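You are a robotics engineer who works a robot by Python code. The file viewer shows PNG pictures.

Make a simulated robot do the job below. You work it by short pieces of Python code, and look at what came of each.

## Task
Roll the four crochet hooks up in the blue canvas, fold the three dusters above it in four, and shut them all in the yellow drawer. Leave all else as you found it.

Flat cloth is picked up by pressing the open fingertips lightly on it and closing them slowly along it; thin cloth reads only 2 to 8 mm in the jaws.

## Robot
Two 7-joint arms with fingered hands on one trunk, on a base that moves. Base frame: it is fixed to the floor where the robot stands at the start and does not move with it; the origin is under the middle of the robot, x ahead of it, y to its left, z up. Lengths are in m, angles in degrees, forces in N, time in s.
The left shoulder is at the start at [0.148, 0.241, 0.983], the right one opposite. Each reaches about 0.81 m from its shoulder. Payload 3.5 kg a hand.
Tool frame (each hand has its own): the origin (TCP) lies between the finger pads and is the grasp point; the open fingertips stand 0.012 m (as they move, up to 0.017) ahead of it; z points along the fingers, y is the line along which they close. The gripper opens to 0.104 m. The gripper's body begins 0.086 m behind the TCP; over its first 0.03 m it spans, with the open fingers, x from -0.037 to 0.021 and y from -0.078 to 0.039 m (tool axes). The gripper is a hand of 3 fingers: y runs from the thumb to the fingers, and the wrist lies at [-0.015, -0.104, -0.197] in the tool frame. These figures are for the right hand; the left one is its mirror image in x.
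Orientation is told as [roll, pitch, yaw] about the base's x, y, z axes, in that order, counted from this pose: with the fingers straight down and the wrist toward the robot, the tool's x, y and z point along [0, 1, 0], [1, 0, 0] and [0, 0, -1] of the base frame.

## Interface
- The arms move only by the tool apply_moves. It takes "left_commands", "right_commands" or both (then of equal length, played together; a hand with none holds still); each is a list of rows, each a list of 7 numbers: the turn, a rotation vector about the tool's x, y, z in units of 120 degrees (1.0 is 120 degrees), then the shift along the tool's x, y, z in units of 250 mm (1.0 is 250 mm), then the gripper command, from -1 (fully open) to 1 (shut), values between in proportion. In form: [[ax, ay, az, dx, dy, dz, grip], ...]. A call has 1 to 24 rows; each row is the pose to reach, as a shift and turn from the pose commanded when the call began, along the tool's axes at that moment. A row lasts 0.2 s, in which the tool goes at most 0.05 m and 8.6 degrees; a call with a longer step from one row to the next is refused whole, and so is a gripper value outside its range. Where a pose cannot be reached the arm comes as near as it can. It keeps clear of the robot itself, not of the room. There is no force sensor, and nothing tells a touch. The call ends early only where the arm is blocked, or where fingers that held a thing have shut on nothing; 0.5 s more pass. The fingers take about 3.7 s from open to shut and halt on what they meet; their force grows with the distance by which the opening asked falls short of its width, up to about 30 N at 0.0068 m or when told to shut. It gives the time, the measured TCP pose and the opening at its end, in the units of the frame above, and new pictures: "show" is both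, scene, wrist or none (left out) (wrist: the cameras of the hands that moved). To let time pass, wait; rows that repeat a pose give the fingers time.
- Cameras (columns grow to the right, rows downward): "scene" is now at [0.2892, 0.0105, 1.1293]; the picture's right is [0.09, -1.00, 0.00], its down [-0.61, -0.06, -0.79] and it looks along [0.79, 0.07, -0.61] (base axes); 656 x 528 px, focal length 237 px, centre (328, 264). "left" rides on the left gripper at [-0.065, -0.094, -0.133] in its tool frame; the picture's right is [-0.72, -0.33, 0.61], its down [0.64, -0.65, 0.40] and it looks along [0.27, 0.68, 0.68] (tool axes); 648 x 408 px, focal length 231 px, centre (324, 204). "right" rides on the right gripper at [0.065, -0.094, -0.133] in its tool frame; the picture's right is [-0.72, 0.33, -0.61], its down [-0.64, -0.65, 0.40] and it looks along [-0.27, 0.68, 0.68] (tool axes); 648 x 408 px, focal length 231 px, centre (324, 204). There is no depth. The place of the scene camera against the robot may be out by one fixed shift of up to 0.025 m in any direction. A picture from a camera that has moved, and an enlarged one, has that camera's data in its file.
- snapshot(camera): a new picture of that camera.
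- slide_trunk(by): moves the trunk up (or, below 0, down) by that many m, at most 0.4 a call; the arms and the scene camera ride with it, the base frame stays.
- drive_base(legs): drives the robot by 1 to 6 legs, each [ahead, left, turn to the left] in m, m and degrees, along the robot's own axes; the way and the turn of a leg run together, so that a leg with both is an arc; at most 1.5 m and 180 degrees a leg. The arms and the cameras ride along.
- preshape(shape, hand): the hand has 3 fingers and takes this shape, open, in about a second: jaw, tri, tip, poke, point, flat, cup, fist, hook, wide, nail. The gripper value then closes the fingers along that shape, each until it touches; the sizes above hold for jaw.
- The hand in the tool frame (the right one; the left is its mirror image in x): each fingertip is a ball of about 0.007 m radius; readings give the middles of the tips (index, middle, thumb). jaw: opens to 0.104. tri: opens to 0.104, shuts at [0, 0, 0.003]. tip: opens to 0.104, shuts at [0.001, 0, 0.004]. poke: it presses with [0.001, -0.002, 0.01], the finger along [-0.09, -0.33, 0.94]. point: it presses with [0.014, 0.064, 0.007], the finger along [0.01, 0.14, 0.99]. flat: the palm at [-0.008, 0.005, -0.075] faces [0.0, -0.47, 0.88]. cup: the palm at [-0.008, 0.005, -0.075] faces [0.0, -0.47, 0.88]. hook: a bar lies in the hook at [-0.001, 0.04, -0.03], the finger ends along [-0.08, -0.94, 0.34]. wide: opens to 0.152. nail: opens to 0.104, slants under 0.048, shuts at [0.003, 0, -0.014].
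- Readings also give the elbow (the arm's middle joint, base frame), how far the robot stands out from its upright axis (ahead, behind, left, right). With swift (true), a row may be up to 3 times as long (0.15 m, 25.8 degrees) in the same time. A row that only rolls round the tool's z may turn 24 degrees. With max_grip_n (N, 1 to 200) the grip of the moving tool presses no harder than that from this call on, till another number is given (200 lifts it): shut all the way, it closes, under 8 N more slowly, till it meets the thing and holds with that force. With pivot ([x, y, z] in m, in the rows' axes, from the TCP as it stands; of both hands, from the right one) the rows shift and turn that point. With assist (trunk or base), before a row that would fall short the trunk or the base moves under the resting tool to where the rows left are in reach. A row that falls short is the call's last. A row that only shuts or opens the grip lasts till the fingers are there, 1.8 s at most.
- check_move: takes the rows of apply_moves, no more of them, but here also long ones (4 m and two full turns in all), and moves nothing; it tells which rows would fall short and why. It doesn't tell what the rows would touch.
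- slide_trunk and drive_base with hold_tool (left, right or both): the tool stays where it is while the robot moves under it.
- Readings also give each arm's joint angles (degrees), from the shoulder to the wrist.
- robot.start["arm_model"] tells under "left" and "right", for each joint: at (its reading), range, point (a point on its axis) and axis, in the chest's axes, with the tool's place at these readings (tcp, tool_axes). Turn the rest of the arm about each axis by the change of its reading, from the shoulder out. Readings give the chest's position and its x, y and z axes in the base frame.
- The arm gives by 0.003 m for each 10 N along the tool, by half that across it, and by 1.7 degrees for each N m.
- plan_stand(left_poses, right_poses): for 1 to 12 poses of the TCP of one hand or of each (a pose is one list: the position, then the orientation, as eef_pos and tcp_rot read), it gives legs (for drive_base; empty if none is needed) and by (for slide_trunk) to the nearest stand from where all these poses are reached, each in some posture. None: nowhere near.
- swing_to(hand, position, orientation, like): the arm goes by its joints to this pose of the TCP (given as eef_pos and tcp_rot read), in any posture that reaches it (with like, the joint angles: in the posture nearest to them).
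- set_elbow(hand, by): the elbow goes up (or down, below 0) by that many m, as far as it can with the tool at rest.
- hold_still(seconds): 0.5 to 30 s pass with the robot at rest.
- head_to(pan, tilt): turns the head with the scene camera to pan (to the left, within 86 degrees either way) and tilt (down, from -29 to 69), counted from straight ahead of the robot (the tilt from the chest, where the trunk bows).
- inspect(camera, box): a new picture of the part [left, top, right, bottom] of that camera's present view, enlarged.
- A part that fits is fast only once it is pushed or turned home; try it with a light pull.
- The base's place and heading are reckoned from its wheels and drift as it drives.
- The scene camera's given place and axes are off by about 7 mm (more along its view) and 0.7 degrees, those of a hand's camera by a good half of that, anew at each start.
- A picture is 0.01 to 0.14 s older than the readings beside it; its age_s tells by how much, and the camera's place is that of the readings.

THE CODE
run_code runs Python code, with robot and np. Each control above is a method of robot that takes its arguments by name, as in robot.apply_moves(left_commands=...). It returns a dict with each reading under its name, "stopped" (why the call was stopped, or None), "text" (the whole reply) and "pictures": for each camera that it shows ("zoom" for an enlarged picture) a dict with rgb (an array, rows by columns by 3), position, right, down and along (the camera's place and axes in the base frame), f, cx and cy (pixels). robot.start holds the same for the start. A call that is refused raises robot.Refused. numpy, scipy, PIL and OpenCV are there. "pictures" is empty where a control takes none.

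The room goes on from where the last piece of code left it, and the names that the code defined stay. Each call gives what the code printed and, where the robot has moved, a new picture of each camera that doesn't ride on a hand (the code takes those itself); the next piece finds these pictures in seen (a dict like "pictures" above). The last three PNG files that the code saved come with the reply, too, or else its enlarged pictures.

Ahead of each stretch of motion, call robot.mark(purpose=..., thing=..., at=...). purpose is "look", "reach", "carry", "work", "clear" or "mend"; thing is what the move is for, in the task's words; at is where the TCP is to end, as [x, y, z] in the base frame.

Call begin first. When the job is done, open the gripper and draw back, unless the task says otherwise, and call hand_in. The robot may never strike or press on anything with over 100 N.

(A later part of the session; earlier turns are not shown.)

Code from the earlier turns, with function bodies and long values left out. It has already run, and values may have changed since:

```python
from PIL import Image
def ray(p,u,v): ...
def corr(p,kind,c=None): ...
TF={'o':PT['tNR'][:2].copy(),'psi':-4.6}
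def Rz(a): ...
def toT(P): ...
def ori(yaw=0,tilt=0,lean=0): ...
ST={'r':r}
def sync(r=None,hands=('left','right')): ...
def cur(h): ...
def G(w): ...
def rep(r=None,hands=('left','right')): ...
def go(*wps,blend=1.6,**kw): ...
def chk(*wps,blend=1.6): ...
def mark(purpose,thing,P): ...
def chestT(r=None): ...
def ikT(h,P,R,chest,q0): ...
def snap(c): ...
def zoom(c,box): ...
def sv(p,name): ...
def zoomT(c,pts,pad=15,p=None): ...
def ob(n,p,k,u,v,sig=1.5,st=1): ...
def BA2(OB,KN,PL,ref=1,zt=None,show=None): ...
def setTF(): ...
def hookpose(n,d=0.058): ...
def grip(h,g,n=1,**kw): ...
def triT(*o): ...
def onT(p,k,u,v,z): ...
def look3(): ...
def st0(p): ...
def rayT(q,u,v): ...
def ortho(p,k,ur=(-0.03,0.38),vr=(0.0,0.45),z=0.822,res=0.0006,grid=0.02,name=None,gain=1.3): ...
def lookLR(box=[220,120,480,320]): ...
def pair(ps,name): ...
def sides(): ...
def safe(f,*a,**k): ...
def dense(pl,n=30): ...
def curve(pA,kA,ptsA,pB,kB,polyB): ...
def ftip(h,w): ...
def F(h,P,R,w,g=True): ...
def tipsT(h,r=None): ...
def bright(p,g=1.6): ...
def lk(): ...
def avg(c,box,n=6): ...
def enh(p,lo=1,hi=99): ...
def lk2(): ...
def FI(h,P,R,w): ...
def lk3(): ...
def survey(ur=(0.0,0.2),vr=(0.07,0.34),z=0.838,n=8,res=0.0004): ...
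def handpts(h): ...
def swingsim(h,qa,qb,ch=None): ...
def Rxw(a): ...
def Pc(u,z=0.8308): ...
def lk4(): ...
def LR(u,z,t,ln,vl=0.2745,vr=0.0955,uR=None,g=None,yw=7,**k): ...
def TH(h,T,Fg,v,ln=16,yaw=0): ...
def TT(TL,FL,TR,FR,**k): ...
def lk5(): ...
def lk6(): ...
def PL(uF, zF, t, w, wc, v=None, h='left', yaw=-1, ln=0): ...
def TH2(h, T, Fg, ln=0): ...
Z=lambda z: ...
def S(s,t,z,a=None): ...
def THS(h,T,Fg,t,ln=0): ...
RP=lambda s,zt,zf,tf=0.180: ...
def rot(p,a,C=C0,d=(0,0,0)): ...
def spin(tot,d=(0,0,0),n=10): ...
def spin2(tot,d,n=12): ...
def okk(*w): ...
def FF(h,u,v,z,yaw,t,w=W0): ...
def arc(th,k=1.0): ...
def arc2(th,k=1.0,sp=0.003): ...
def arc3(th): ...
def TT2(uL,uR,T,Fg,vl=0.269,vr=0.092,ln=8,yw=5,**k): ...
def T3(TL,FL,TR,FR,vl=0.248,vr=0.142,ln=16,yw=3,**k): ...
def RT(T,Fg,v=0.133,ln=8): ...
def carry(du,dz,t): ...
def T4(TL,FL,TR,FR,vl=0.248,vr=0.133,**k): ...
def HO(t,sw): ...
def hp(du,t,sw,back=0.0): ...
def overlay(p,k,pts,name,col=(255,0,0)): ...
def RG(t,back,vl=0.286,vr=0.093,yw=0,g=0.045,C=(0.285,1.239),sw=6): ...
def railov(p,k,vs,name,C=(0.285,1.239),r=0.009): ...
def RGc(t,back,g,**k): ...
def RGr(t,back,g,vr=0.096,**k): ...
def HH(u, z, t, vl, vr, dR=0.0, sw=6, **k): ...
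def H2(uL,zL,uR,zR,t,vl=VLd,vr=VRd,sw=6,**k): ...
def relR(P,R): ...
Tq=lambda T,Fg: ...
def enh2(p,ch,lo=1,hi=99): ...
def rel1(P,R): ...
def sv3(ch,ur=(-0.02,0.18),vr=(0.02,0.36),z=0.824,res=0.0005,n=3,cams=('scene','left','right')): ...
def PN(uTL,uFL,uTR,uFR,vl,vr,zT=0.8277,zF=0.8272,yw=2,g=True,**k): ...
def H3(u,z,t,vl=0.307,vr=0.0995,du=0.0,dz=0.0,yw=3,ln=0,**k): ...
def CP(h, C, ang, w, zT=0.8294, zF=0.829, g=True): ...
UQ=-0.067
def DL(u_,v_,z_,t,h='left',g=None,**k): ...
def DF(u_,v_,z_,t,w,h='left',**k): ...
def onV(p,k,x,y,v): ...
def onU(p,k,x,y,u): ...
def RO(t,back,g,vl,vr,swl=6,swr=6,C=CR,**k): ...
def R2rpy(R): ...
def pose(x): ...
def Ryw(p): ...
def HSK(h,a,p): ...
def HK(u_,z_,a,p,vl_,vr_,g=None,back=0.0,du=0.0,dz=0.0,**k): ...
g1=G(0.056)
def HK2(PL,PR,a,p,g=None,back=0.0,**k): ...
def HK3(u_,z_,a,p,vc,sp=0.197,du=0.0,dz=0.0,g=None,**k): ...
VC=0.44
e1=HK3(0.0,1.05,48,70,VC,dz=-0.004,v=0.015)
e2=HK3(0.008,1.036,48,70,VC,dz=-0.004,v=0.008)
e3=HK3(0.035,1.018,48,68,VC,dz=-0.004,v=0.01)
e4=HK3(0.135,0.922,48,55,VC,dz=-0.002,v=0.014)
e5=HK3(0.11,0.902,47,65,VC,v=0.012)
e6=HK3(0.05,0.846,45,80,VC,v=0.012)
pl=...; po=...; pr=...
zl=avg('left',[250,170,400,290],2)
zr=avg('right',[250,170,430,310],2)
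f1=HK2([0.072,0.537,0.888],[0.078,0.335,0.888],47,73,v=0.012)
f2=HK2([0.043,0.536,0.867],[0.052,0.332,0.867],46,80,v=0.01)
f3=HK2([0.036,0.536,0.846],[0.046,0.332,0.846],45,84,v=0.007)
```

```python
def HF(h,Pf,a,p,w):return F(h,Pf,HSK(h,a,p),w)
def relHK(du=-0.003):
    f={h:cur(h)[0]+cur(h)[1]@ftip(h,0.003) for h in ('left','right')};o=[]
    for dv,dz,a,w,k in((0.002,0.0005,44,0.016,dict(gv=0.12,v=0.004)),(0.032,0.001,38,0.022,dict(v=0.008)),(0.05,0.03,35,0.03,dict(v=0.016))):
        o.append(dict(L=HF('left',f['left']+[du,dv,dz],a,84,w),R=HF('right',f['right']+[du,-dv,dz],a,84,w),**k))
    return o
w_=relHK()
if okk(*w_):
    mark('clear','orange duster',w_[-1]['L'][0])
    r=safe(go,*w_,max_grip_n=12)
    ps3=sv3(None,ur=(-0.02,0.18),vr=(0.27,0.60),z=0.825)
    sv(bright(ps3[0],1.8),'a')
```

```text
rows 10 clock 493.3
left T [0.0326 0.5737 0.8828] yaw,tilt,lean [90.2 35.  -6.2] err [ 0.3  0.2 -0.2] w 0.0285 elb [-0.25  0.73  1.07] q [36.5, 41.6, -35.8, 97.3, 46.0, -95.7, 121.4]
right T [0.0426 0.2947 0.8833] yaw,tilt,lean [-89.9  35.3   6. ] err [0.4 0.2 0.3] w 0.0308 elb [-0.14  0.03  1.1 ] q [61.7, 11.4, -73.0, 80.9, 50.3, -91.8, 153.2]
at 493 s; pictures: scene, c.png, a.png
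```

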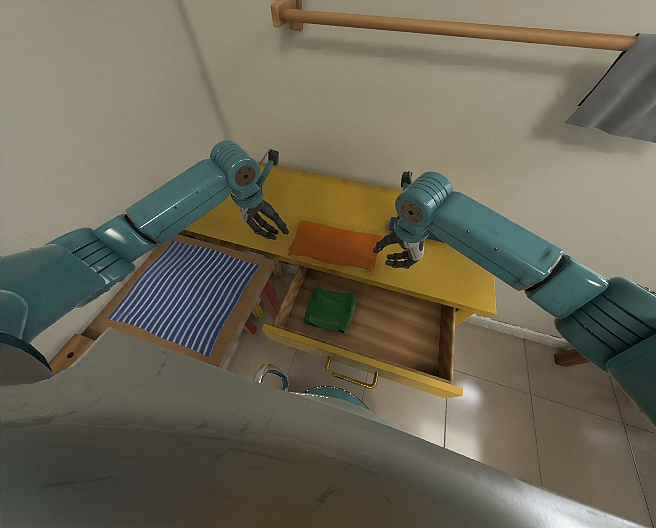

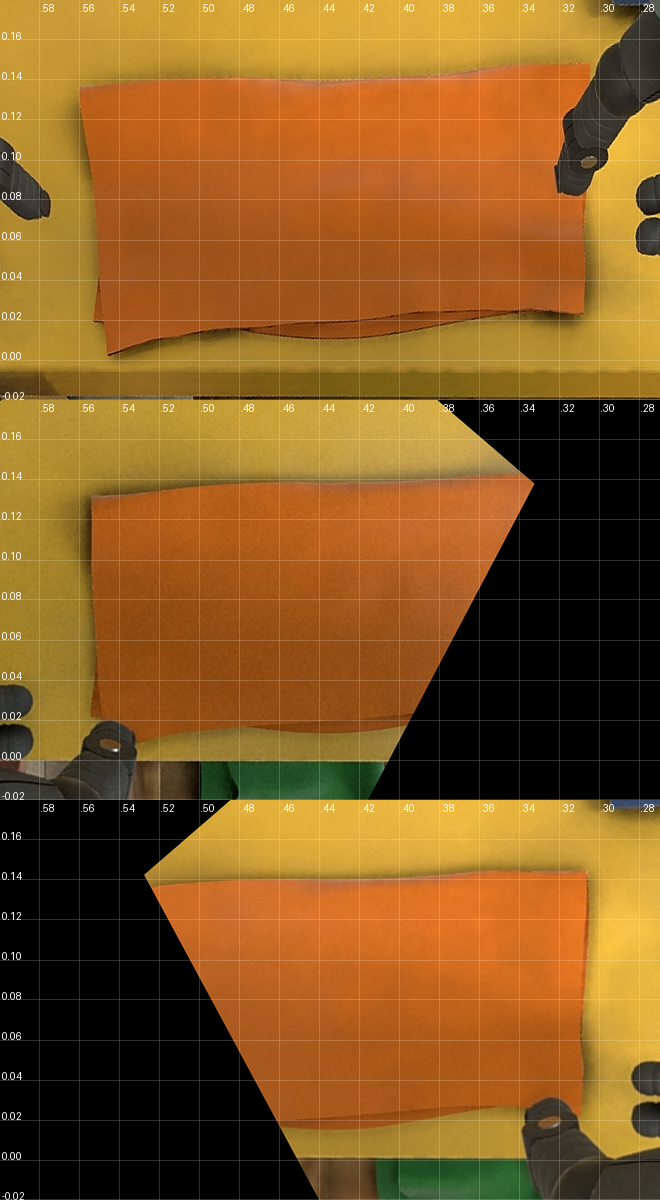

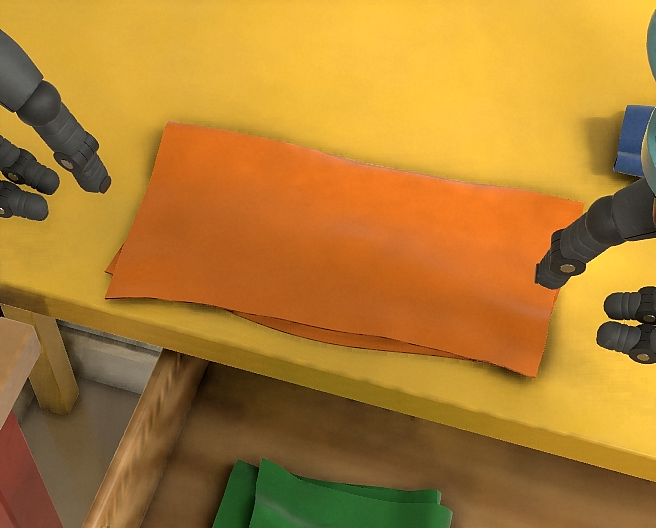

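```python
ps=snap('scene');print('easel foot',onT(ps,'scene',556,362,0.0).round(2),onT(ps,'scene',650,378,0.0).round(2))
Cq=(0.078,0.428);AQ=1.5
h0=dict(L=([0.05,0.53,0.92],ori(15,0),G(0.045)),R=([0.045,0.24,0.93],HSK('right',42,68),G(0.04)),w=8.2)
h0b=dict(L=([0.07,0.47,0.905],ori(-40,0),G(0.055)),R=([0.05,0.19,0.985],HSK('right',46,55),G(0.048)),w=8.2)
h1=dict(L=CP('left',Cq,AQ,0.058,0.856,0.8556),R=([0.06,0.14,1.04],HSK('right',50,40),G(0.056)),w=8.2)
h2=dict(L=CP('left',Cq,AQ,0.058,0.836,0.8356),v=0.012)
h3=dict(L=CP('left',Cq,AQ,0.058,0.8264,0.826),v=0.004)
h4=dict(L=CP('left',Cq,AQ,0.02,0.8264,0.826),gv=0.06)
if okk(h0,h0b,h1,h2,h3,h4):
    mark('reach','orange duster',h3['L'][0])
    r=safe(go,h0,h0b,h1,h2,h3,max_grip_n=12);print(tipsT('left').round(4))
    r=safe(go,h4,max_grip_n=12);print(tipsT('left').round(4))
    po=avg('scene',[262,175,412,295],3);sv(bright(po,1.8),'a')
    pl=avg('left',[220,120,500,340],2);sv(bright(pl,1.3),'b')
```

```text
easel foot [ 0.28 -0.77  0.  ] [ 0.34 -1.22  0.  ]
rows 29 clock 499.8
left T [0.0781 0.4271 0.8323] yaw,tilt,lean [-88.4  -0.5   0. ] err [ 0.1 -0.7  2.6] w 0.0574 elb [-0.16  0.64  1.1 ] q [59.9, 24.2, -67.8, 55.6, 96.9, -61.7, -73.3]
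right T [0.0598 0.1401 1.0407] yaw,tilt,lean [-89.9  49.8  50. ] err [-0.2  0.1  0.7] w 0.054 elb [-0.25 -0.18  1.15] q [53.9, 58.1, -64.0, 128.2, 26.8, -61.8, 157.2]
[[0.0727 0.3907 0.8284]
 [0.0903 0.3922 0.8296]
 [0.0771 0.4635 0.8284]]
rows 14 clock 504.7
left T [0.0782 0.4265 0.8322] yaw,tilt,lean [-88.5  -0.8   0.1] err [ 0.2 -1.3  2.5] w 0.019 elb [-0.16  0.64  1.1 ] q [59.7, 24.2, -67.6, 55.5, 97.1, -61.6, -73.7]
[[0.0725 0.4109 0.8279]
 [0.0896 0.41   0.8296]
 [0.0777 0.4403 0.8304]]
at 505 s; pictures: scene, a.png, b.png
```

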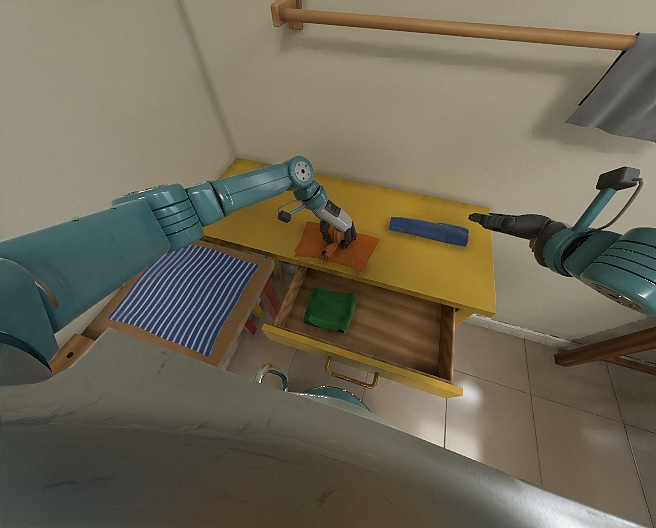

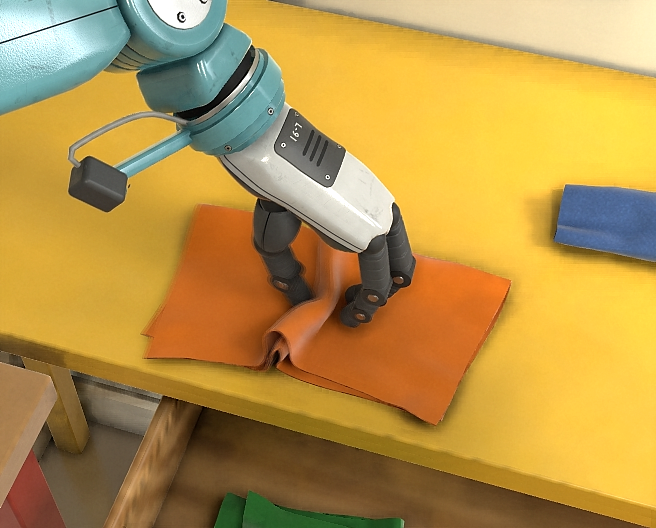

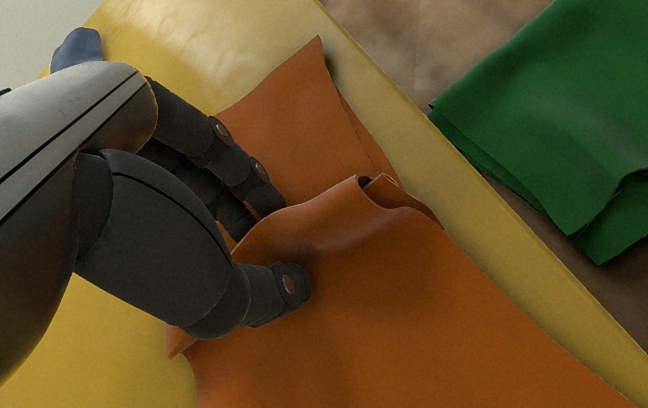

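```python
for nm,xy in dict(nl=(145,358),fl=(198,205),nr=(438,423),fr=(511,280)).items():print(nm,onT(po,'scene',*xy,0.826).round(3))
Pc,Rc,_=CP('left',Cq,AQ,0.012,0.8275,0.827)
k1=dict(L=(Pc,Rc,1),gv=0.1)
k2=dict(L=(Pc+[0,0,0.02],Rc,1),v=0.004)
k3=dict(L=([0.078,0.428,0.968],Rc,1),v=0.018)
mark('work','orange duster',[0.078,0.428,0.968])
r=safe(go,k1,dict(n=1),k2,k3,max_grip_n=12)
po=avg('scene',[270,150,410,270],3);sv(bright(po,1.8),'a')
pl=snap('left');pr=snap('right');pair([bright(pl,1.3),bright(pr,1.3)],'b')
```

```text
nl [0.004 0.524 0.826]
fl [0.136 0.537 0.826]
nr [0.013 0.336 0.826]
fr [0.135 0.315 0.826]
rows 18 clock 509.4
left T [0.0783 0.4281 0.9681] yaw,tilt,lean [-88.4  -1.2   0.3] err [0.3 0.1 0.1] w 0.0084 elb [-0.15  0.68  1.16] q [70.7, 33.1, -67.6, 74.4, 99.3, -69.3, -56.7]
at 511 s; pictures: scene, a.png, b.png
```

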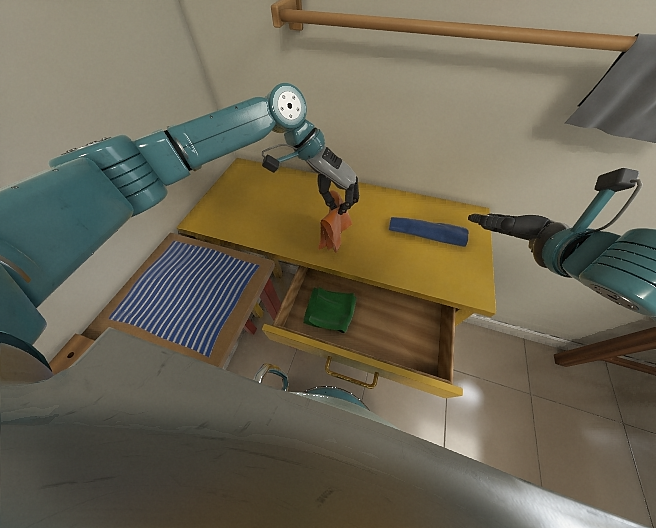

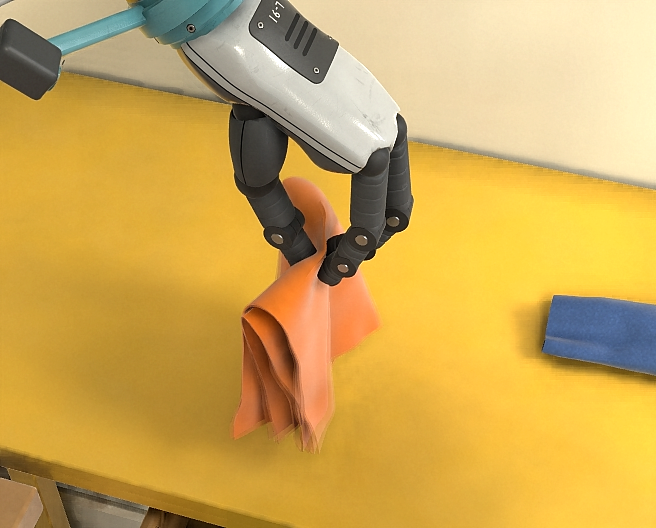

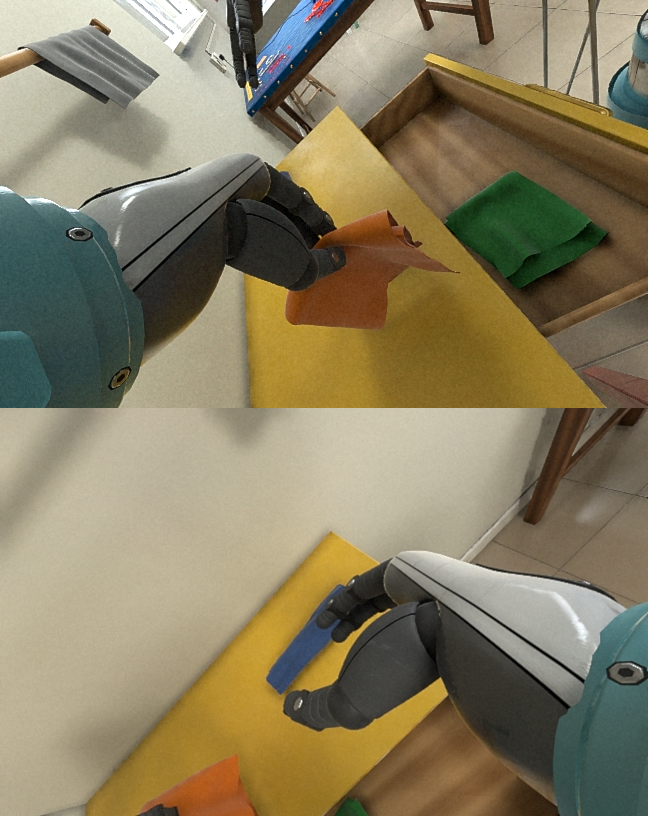

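```python
mark('carry','orange duster',[UQ,0.225,0.7275])
r=robot.drive_base(legs=[[0,-0.26,0]]);ST['r']=r;sync();print(r['stopped'],r['robot x, y, heading'],chestT()[0]);rep()
pts=[[0,0,0.82],[0.371,0,0.82],[0.371,0.917,0.82],[0,0.917,0.82],[0,0.3,0.82],[0,0.6,0.82]]
pz=avg('scene',[220,150,440,330],3);overlay(bright(pz),'scene',pts,'a')
ortho(bright(pz),'scene',ur=(-0.2,0.02),vr=(0.06,0.52),z=0.712,res=0.0007,name='b',gain=1)
```

```text
None [0.1546, -0.141, -5.2] [-0.4177  0.0353  1.2631]
left T [0.0787 0.1611 0.9686] yaw,tilt,lean [-88.6  -0.9   0.1] err [0. 0. 0.] w 0.0084 elb [-0.15  0.42  1.16] q [70.9, 32.9, -67.7, 74.3, 99.3, -69.5, -56.5]
right T [ 0.0592 -0.1268  1.04  ] yaw,tilt,lean [-90.1  49.8  50. ] err [0. 0. 0.] w 0.054 elb [-0.25 -0.45  1.15] q [53.7, 58.0, -64.1, 128.1, 26.6, -61.6, 157.3]
at 515 s; pictures: scene, a.png, b.png
```

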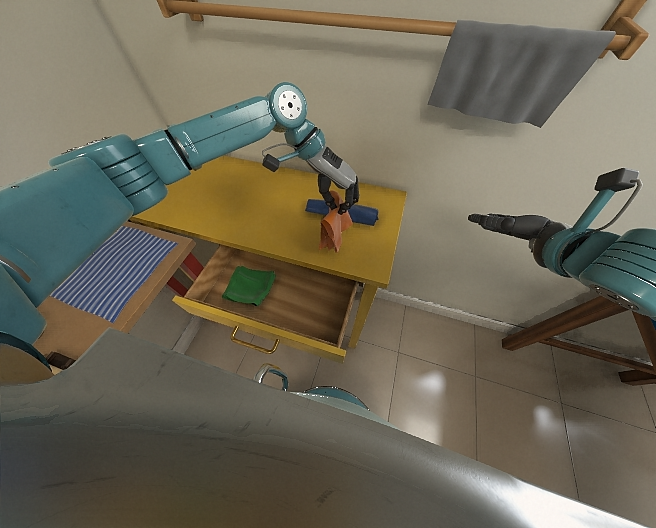

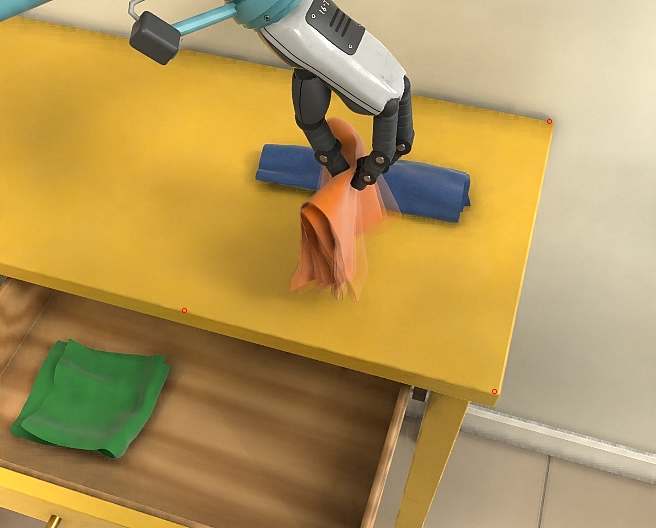

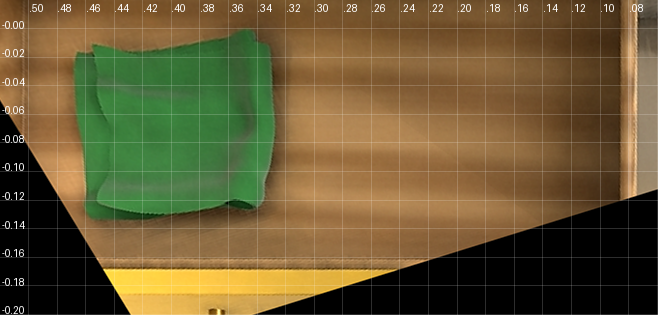

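```python
p1=[DL(0.0,0.23,0.965,5,v=0.025),DL(-0.078,0.30,0.935,15,v=0.025),DL(-0.08,0.325,0.875,30,v=0.018),DL(UQ-0.005,0.33,0.83,42,v=0.012)]
p2=[DL(UQ-0.002,0.322,0.812,42),DL(UQ-0.002,0.262,0.787,43),DL(UQ,0.223,0.7275,43)]
if okk(*p1,*p2):
    r=safe(go,*p1,max_grip_n=12)
    for i in range(3): ps=zoom('scene',[225,235,335,325])
    pl=snap('left')
    sv(bright(ps,1.8),'a');sv(bright(pl,1.4),'b')
```

```text
rows 18 clock 521.4
left T [-0.0724  0.3297  0.8298] yaw,tilt,lean [-89.8  42.2  -0.1] err [-0.4 -0.3 -0.2] w 0.0068 elb [-0.22  0.48  1.13] q [58.2, 49.3, -84.4, 104.0, 58.2, -78.9, -31.4]
at 522 s; pictures: scene, a.png, b.png
```

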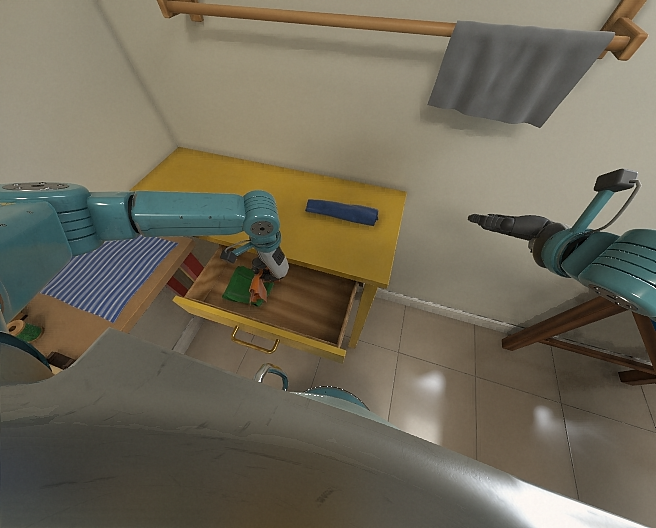

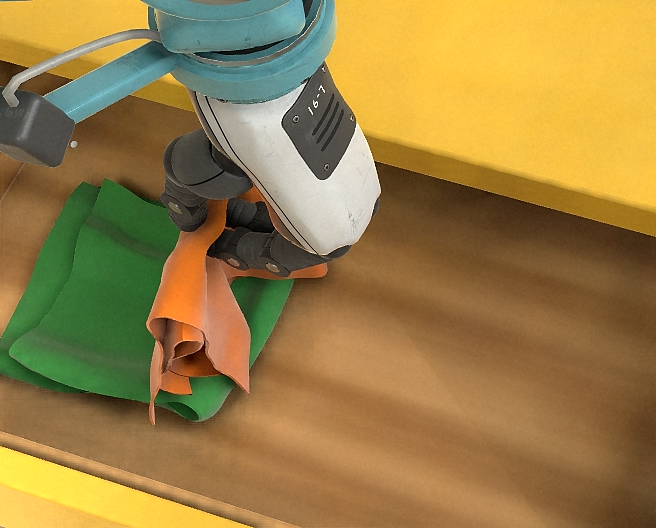

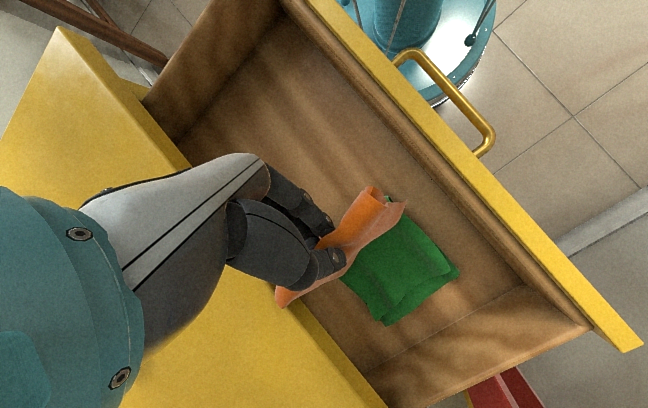

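```python
print(triT((ps,'scene',153,424),(pl,'left',405,202)))
for nm,xy in dict(nr=(248,392),n2=(190,393),fr=(326,272),mid=(236,277)).items():
    print(nm,[onT(ps,'scene',*xy,z).round(3) for z in (0.72,0.735,0.75)])
```

```text
(array([-0.1387,  0.3518,  0.7298]), [0.0014, 0.0014])
nr [array([-0.107,  0.319,  0.72 ]), array([-0.112,  0.313,  0.735]), array([-0.117,  0.307,  0.75 ])]
n2 [array([-0.116,  0.347,  0.72 ]), array([-0.121,  0.341,  0.735]), array([-0.126,  0.334,  0.75 ])]
fr [array([-0.032,  0.309,  0.72 ]), array([-0.039,  0.304,  0.735]), array([-0.046,  0.298,  0.75 ])]
mid [array([-0.049,  0.354,  0.72 ]), array([-0.055,  0.347,  0.735]), array([-0.062,  0.34 ,  0.75 ])]
at 522 s; pictures: none, as the robot has not moved
```

```python
UO=UQ+0.001
p1=[DL(UO-0.003,0.322,0.812,43,v=0.01),DL(UO-0.002,0.31,0.804,43,v=0.008),DL(UO,0.28,0.799,43,v=0.01),DL(UO,0.255,0.783,43,v=0.012),DL(UO,0.236,0.758,43,v=0.012)]
if okk(*p1,DL(UO,0.22,0.7275,43)):
    r=safe(go,*p1,max_grip_n=12)
    ps=avg('scene',[235,240,345,330],3);pl=snap('left')
    sv(bright(ps,1.8),'a');sv(bright(pl,1.4),'b')
```

```text
rows 14 clock 525.1
left T [-0.0665  0.2359  0.7577] yaw,tilt,lean [-90.1  42.8   0. ] err [-0.5 -0.1 -0.3] w 0.0068 elb [-0.19  0.4   1.08] q [54.4, 29.6, -88.8, 87.3, 51.7, -75.8, -25.4]
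at 525 s; pictures: scene, a.png, b.png
```

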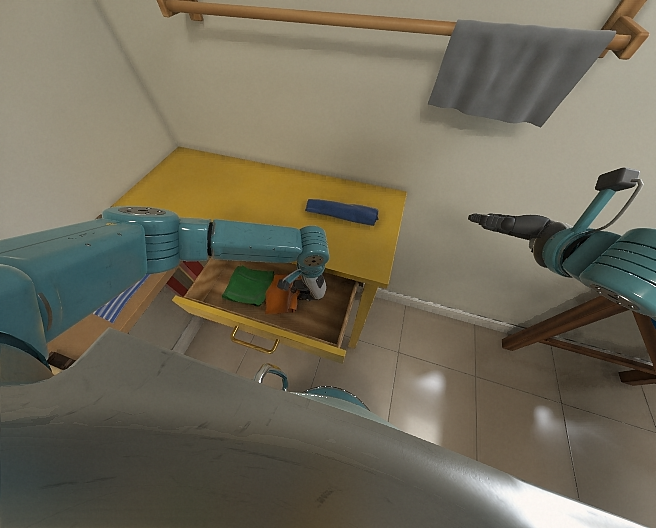

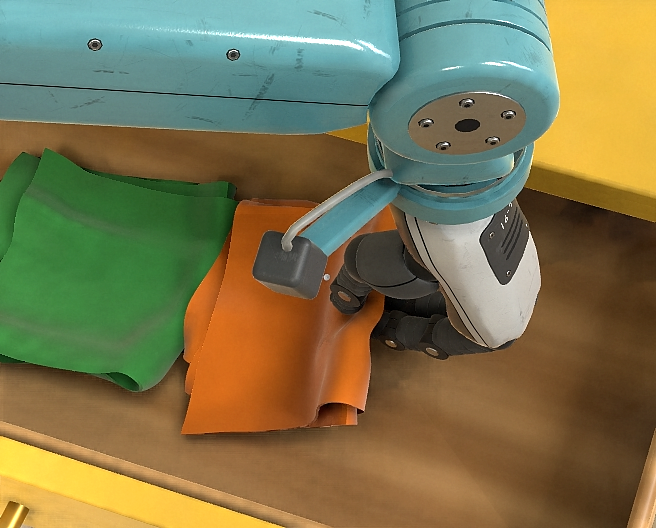

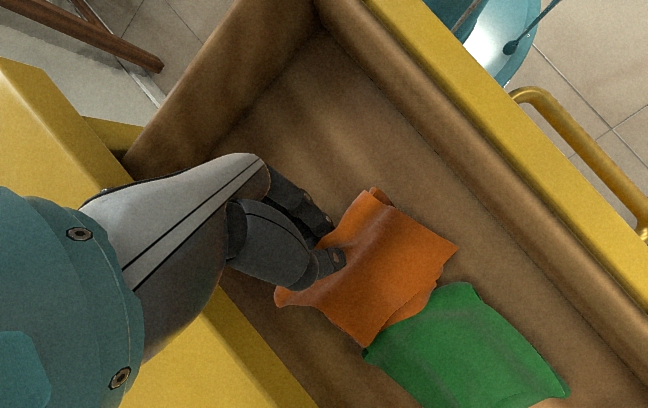

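```python
p1=[DL(UO+0.001,0.225,0.741,43,v=0.01),DL(UO+0.002,0.22,0.7275,43,v=0.008)]
Pq,Rq,_=p1[-1]['L'];f0=Pq+Rq@ftip('left',0.008);print(f0)
p2=[DF(f0[0],f0[1]-0.004,0.7158,40,0.018,gv=0.12,v=0.005),DF(f0[0],f0[1]-0.035,0.7158,24,0.026,v=0.008),DF(f0[0],f0[1]-0.06,0.7175,17,0.026,v=0.01),DF(f0[0]-0.005,f0[1]-0.064,0.765,8,0.032,v=0.02),DF(f0[0]-0.01,f0[1]-0.06,0.865,0,0.04,v=0.035)]
if okk(*p1,*p2):
    r=safe(go,*p1,max_grip_n=12)
    mark('clear','orange duster',p2[-1]['L'][0])
    r=safe(go,*p2)
    ps=avg('scene',[215,245,335,340],4);pl=snap('left')
    sv(bright(ps,1.8),'a');ortho(bright(ps,1.5),'scene',ur=(-0.18,0.02),vr=(0.15,0.5),z=0.714,res=0.0005,name='b',gain=1)
    pg=avg('scene',[415,0,650,150],5);sv(bright(pg,1.8),'c')
```

```text
[-0.0615  0.2147  0.7171]
rows 6 clock 526.6
left T [-0.0645  0.2196  0.7276] yaw,tilt,lean [-90.1  42.8   0. ] err [-0.5 -0.4  0.1] w 0.0068 elb [-0.19  0.37  1.07] q [52.2, 24.4, -89.4, 79.2, 50.2, -72.5, -26.7]
rows 15 clock 530.1
left T [-0.0744  0.1817  0.8691] yaw,tilt,lean [-90.   -0.   -0.2] err [-0.4  0.   0.1] w 0.0372 elb [-0.24  0.49  1.12] q [49.8, 51.0, -70.4, 107.3, 85.3, -53.9, -46.4]
at 530 s; pictures: scene, a.png, b.png, c.png
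```

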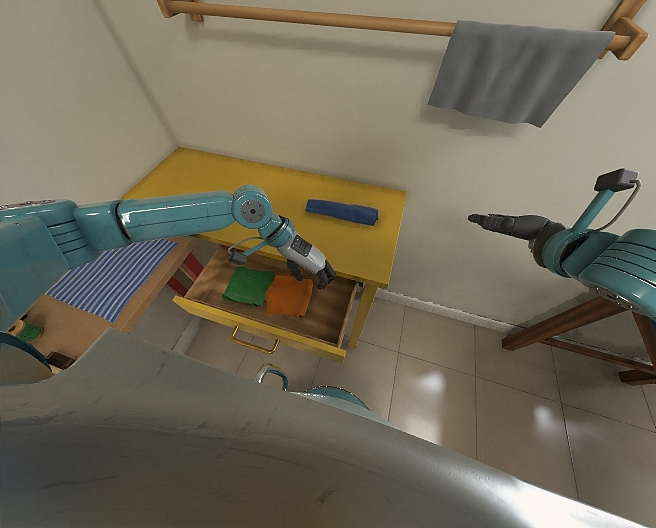

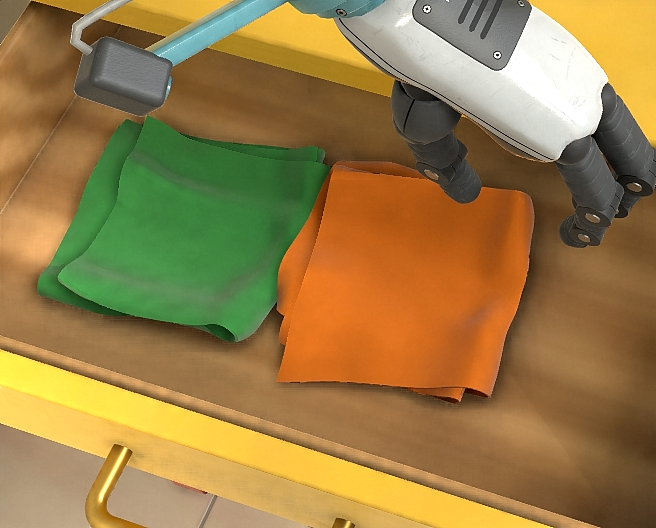

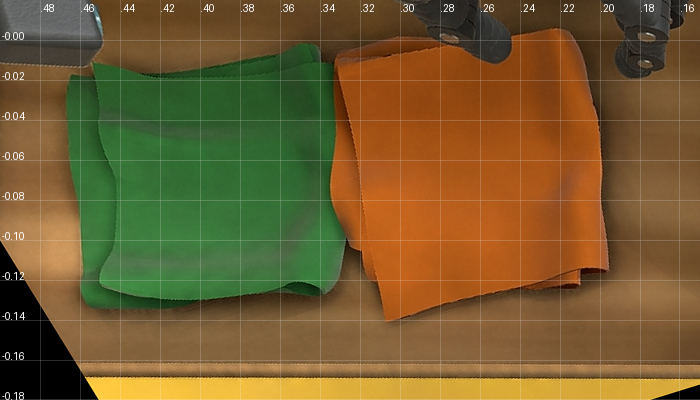

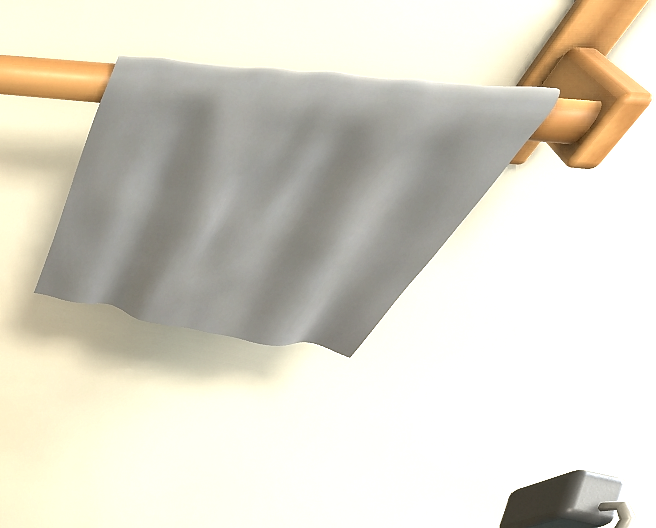

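```python
pz=avg('scene',[240,262,330,334],6);q=enh2(pz,'o');
Image.fromarray(q['rgb'][150:480,130:460]).resize((990,990),Image.BICUBIC).save('a.png')
pl=snap('left');sv(bright(pl,1.5),'b')
try:
    zl=zoomT('left',[[-0.15,0.35,0.71],[-0.15,0.19,0.71],[0,0.35,0.71],[0,0.19,0.71]],p=pl);sv(enh2(zl,'o'),'c')
except Exception as e:print(e)
```

```text
at 530 s; pictures: a.png, b.png, c.png
```

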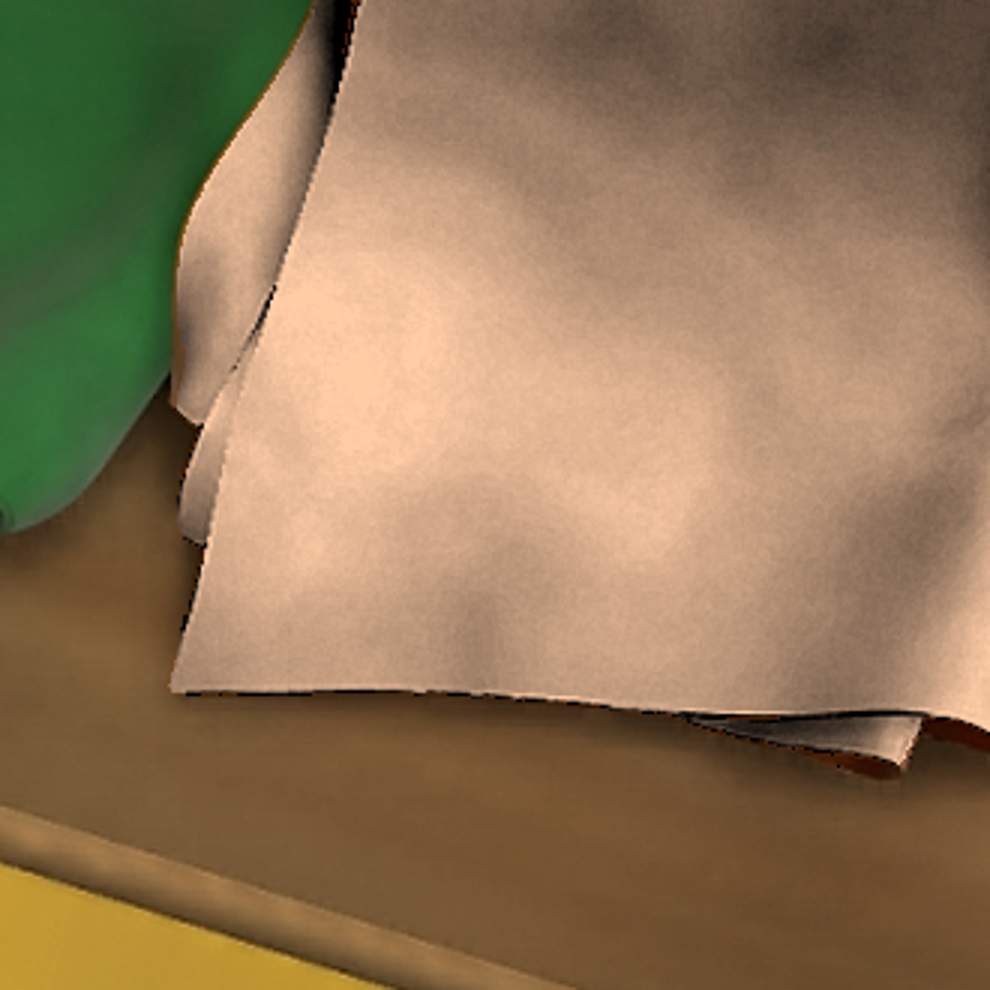

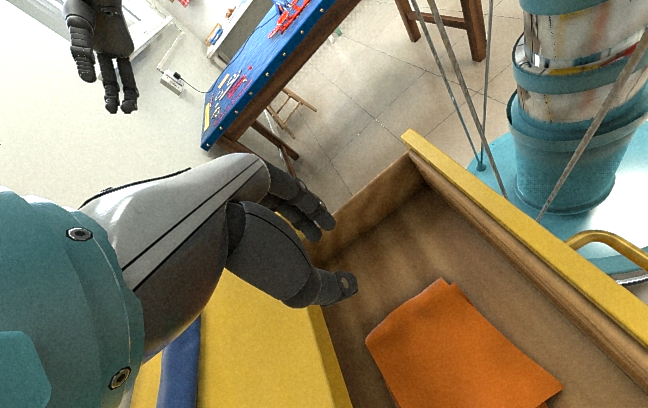

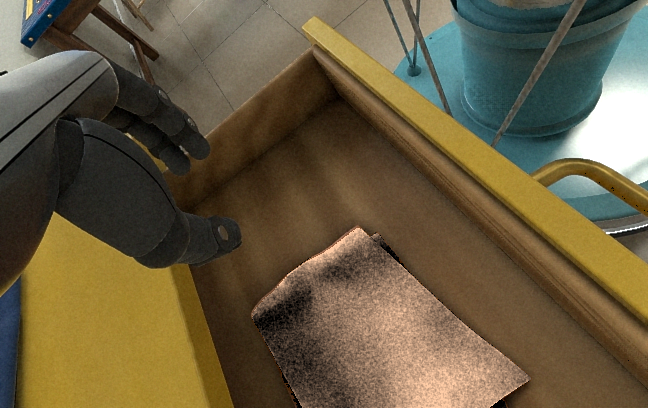

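```python
for nm,xy in dict(FL=(35,292),FR=(350,357),Lt=(108,85),Rt=(540,125)).items():
    print(nm,[onU(pg,'scene',*xy,u).round(4) for u in (0.265,0.277,0.29)])
FLg=onU(pg,'scene',35,292,0.277);FRg=onU(pg,'scene',350,357,0.277)
PLg=FLg+[0,-0.018,0.019];PRg=FRg+[0,0.018,0.019]
m1=dict(L=([-0.01,0.16,0.97],ori(-50,-15),G(0.045)),R=([0.09,-0.15,1.06],HSK('right',50,34),g1),w=8.2)
m2=dict(L=([0.13,0.10,1.07],ori(-5,-36,-42),g1),R=([0.16,-0.205,1.10],HSK('right',50,20),g1),w=8.2)
m3=HK2(PLg,PRg,52,6,g1,back=0.065,w=8.2)
if okk(m1,m2,m3,HK2(PLg,PRg,52,0)):
    mark('reach','grey duster',PLg)
    r=safe(go,m1,m2,m3)
    pl=snap('left');pr=snap('right');pg=avg('scene',[400,0,640,160],3)
    pair([bright(pl,1.1),bright(pr,1.1)],'a');sv(bright(pg,1.3),'b')
```

```text
FL [array([0.265 , 0.0224, 1.13  ]), array([0.277 , 0.0217, 1.1251]), array([0.29  , 0.021 , 1.1197])]
FR [array([ 0.265 , -0.2021,  1.1158]), array([ 0.277 , -0.2074,  1.1106]), array([ 0.29  , -0.2131,  1.1049])]
Lt [array([0.265 , 0.0179, 1.2442]), array([0.277 , 0.0171, 1.2416]), array([0.29  , 0.0163, 1.2388])]
Rt [array([ 0.265 , -0.2112,  1.2424]), array([ 0.277 , -0.2166,  1.2397]), array([ 0.29  , -0.2226,  1.2368])]
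rows 22 clock 535.1
left T [0.2372 0.055  1.1486] yaw,tilt,lean [ 91.3  53.4 -84.1] err [0.  0.1 0.3] w 0.054 elb [-0.19  0.27  1.04] q [43.4, 2.2, -27.5, 86.7, -6.4, -38.7, 115.5]
right T [ 0.2369 -0.2399  1.1339] yaw,tilt,lean [-88.7  50.5  84. ] err [-0.3  0.7  0.1] w 0.054 elb [-0.23 -0.43  1.14] q [55.2, 51.3, -52.9, 85.4, 12.5, -13.1, 145.4]
at 535 s; pictures: scene, a.png, b.png
```

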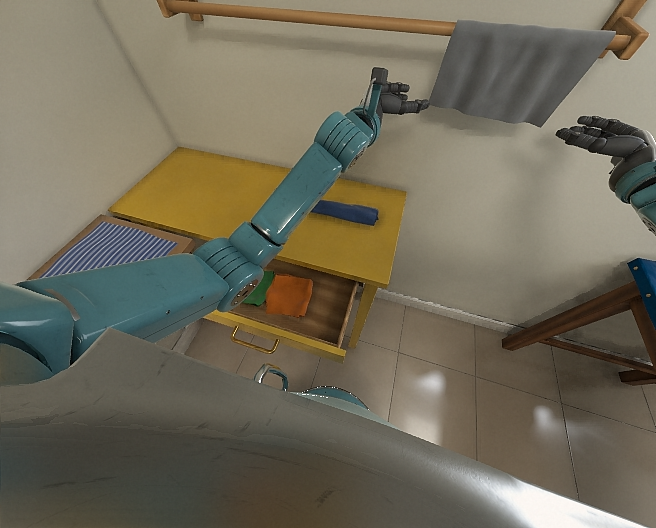

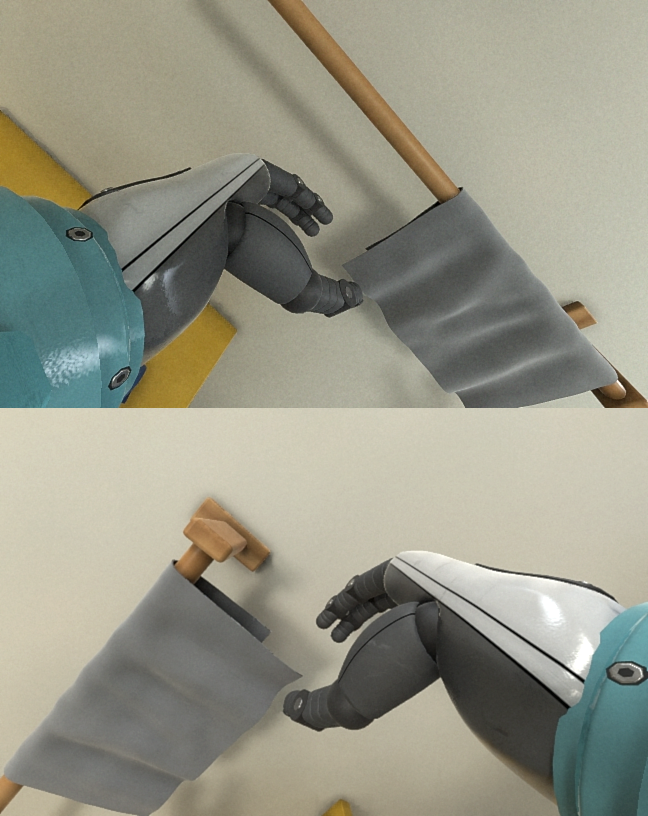

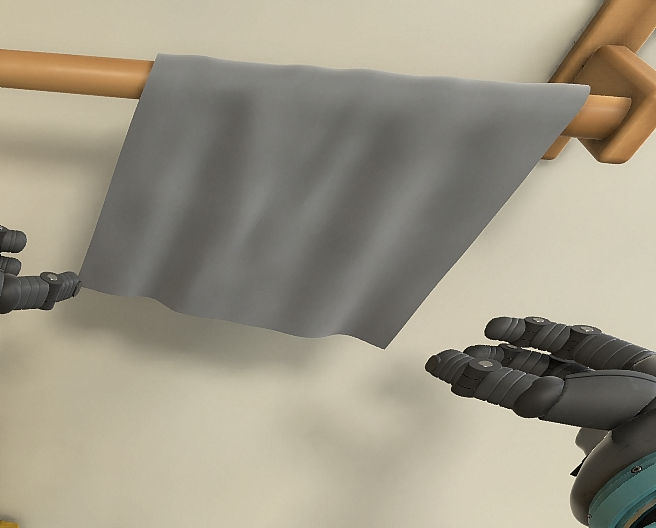

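```python
zl=avg('left',[320,180,480,290],3);zr=avg('right',[170,150,340,290],3)
sv(bright(zl,1.3),'a');sv(bright(zr,1.3),'b')
print('FL',triT((pg,'scene',79,287),(pl,'left',342,265)))
print('FR',triT((pg,'scene',385,349),(pr,'right',302,676-408)))
print('BL',[onU(pl,'left',365,250,u).round(3) for u in (0.285,0.295,0.305,0.315)])
print('BR',[onU(pr,'right',270,632-408,u).round(3) for u in (0.285,0.295,0.305,0.315)])
print(toT(corr(pl,'left')['position']),toT(corr(pr,'right')['position']))
```

```text
FL (array([0.2872, 0.0183, 1.1194]), [0.0006, 0.0006])
FR (array([ 0.2725, -0.2058,  1.113 ]), [0.0004, 0.0004])
BL [array([0.285, 0.019, 1.15 ]), array([0.295, 0.014, 1.146]), array([0.305, 0.01 , 1.142]), array([0.315, 0.006, 1.138])]
BR [array([ 0.285, -0.217,  1.16 ]), array([ 0.295, -0.214,  1.158]), array([ 0.305, -0.21 ,  1.155]), array([ 0.315, -0.207,  1.152])]
[0.0829 0.105  1.2321] [ 0.0923 -0.285   1.2127]
at 535 s; pictures: a.png, b.png
```

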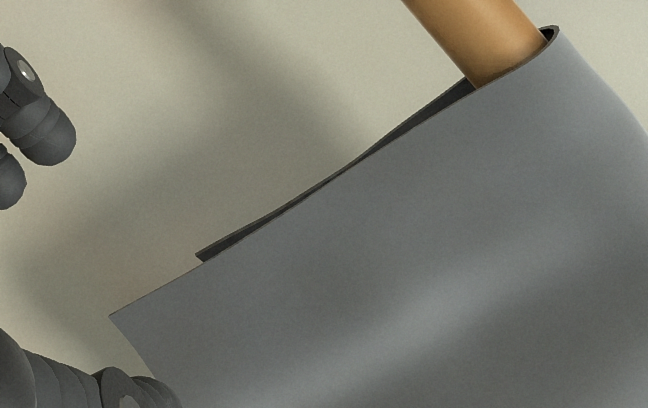

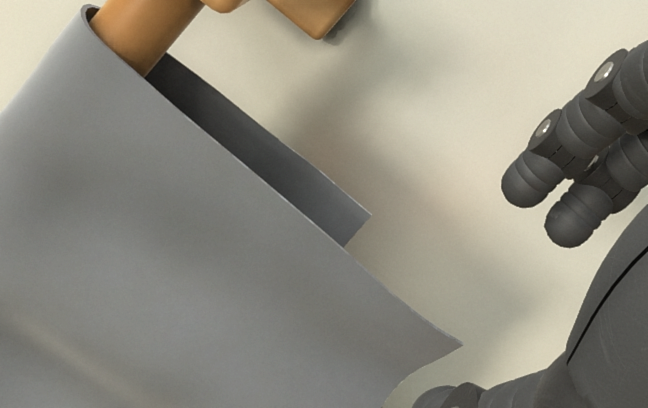

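```python
def rayT(p,k,x,y):
    o,d=ray(corr(p,k),x,y);return toT(o),Rz(TF['psi']).T@d
def edgept(p,k,xy,q,kq,a,b):
    o,d=rayT(p,k,*xy);o2,d1=rayT(q,kq,*a);_,d2=rayT(q,kq,*b);n=np.cross(d1,d2);return o+d*((o2-o)@n)/(d@n)
for xy in [(95,291),(112,294),(130,296)]:print(edgept(pg,'scene',xy,zl,'left',(108,316),(150,378)).round(4))
for xy in [(365,340),(350,335),(335,335)]:print(edgept(pg,'scene',xy,zr,'right',(415,370),(385,405)).round(4))
print(triT((pg,'scene',79,287),(zl,'left',108,316)),triT((pg,'scene',385,349),(zr,'right',462,346)))
print([onU(zl,'left',195,255,u).round(4) for u in (0.295,0.305)])
```

```text
[0.2537 0.0081 1.1326]
[ 0.2313 -0.0021  1.1414]
[ 0.202  -0.0107  1.1539]
[ 0.3373 -0.2166  1.0889]
[ 0.2598 -0.1734  1.1239]
[ 0.2801 -0.172   1.1139]
(array([0.2868, 0.0184, 1.1194]), [0.0007, 0.0007]) (array([ 0.272 , -0.2056,  1.1129]), [0.0001, 0.0001])
[array([0.295 , 0.0153, 1.1471]), array([0.305 , 0.0111, 1.1431])]
at 535 s; pictures: none, as the robot has not moved
```

```python
PLg=[0.283,0.001,1.1325];PRg=[0.277,-0.188,1.131]
c1=HK2(PLg,PRg,52,2,g1,back=0.035,v=0.018);c2=HK2(PLg,PRg,52,0,G(0.046),v=0.012)
c3=HK2(PLg,PRg,52,0,1,gv=0.14)
if okk(c1,c2,c3):
    mark('reach','grey duster',PLg)
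    r=safe(go,c1,c2,c3,dict(n=2),max_grip_n=12)
    pl=avg('left',[250,150,430,320],2);pr=avg('right',[218,150,398,320],2);pg=avg('scene',[400,0,640,160],3)
    pair([bright(pl,1.3),bright(pr,1.3)],'a');sv(bright(pg,1.3),'b')
```

```text
rows 15 clock 541.3
left T [0.283  0.0009 1.1326] yaw,tilt,lean [173.  135.  -89.7] err [ 0.  -0.1  0.1] w 0.0057 elb [-0.16  0.23  1.08] q [52.2, -5.7, -32.0, 60.5, -31.6, -21.8, 139.8]
right T [ 0.2771 -0.1877  1.1312] yaw,tilt,lean [-37.8   0.   89.8] err [0.1 0.3 0.2] w 0.0046 elb [-0.19 -0.37  1.11] q [53.7, 35.5, -45.1, 73.4, 1.2, -9.3, 142.1]
at 541 s; pictures: scene, a.png, b.png
```

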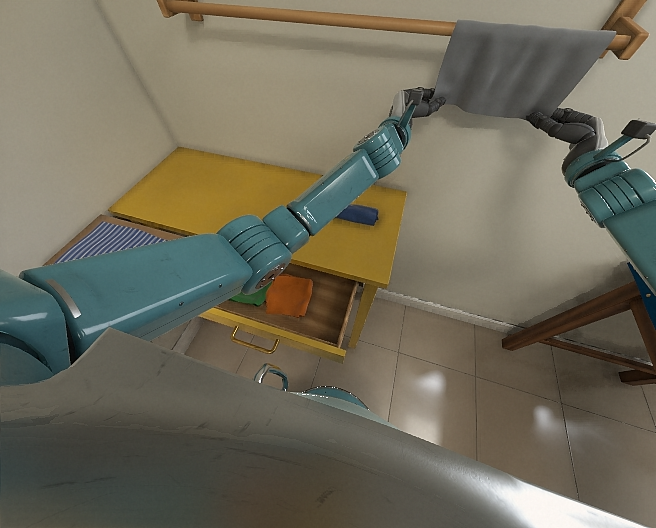

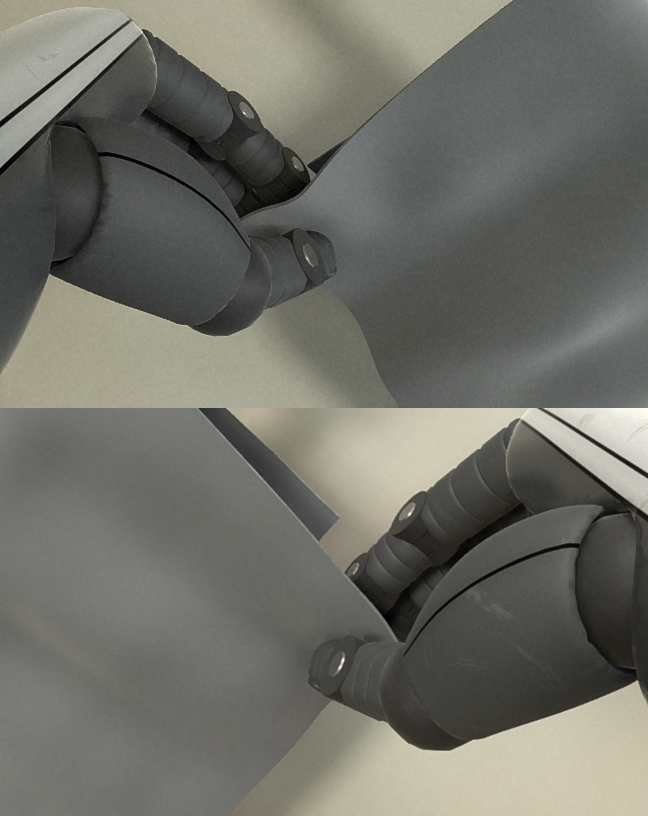

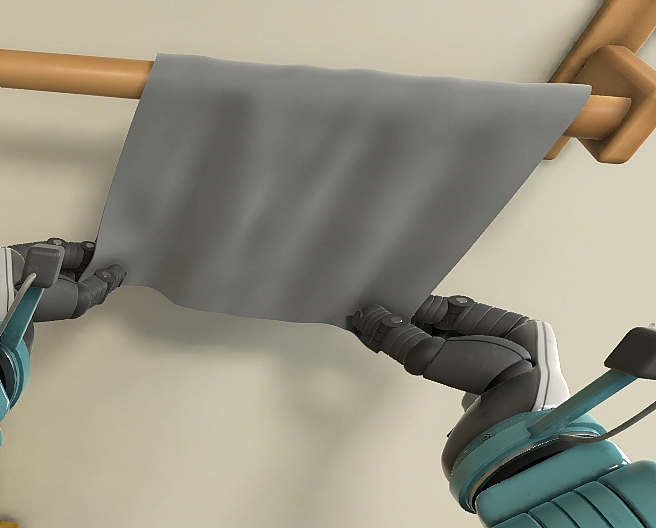

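```python
VG=-0.0935
d1=HK3(0.225,1.122,52,18,VG,sp=0.191,v=0.014)
d2=HK3(0.15,1.125,50,45,VG,sp=0.195,v=0.018)
d3=HK3(0.075,1.125,48,62,VG+0.01,sp=0.197,v=0.018)
d4=HK3(0.03,1.11,48,66,VG+0.06,sp=0.198,v=0.018)
if okk(d1,d2,d3,d4):
    mark('carry','grey duster',[0.03,0.25,1.10])
    r=safe(go,d1,max_grip_n=12)
    pl=avg('left',[250,100,480,320],2);pr=avg('right',[168,100,398,320],2)
    pair([bright(pl,1.3),bright(pr,1.3)],'a')
```

```text
rows 6 clock 543.2
left T [0.225  0.0024 1.1223] yaw,tilt,lean [ 89.9  51.8 -71.9] err [-0.   0.4  0.3] w 0.0049 elb [-0.16  0.27  1.07] q [51.9, 3.6, -42.4, 84.0, -3.5, -53.4, 131.4]
right T [ 0.2246 -0.1889  1.1219] yaw,tilt,lean [-89.2  51.4  72. ] err [-0.4  0.1 -0.1] w 0.0038 elb [-0.21 -0.42  1.16] q [63.6, 50.9, -62.1, 93.0, 27.3, -29.2, 140.8]
at 543 s; pictures: scene, a.png
```

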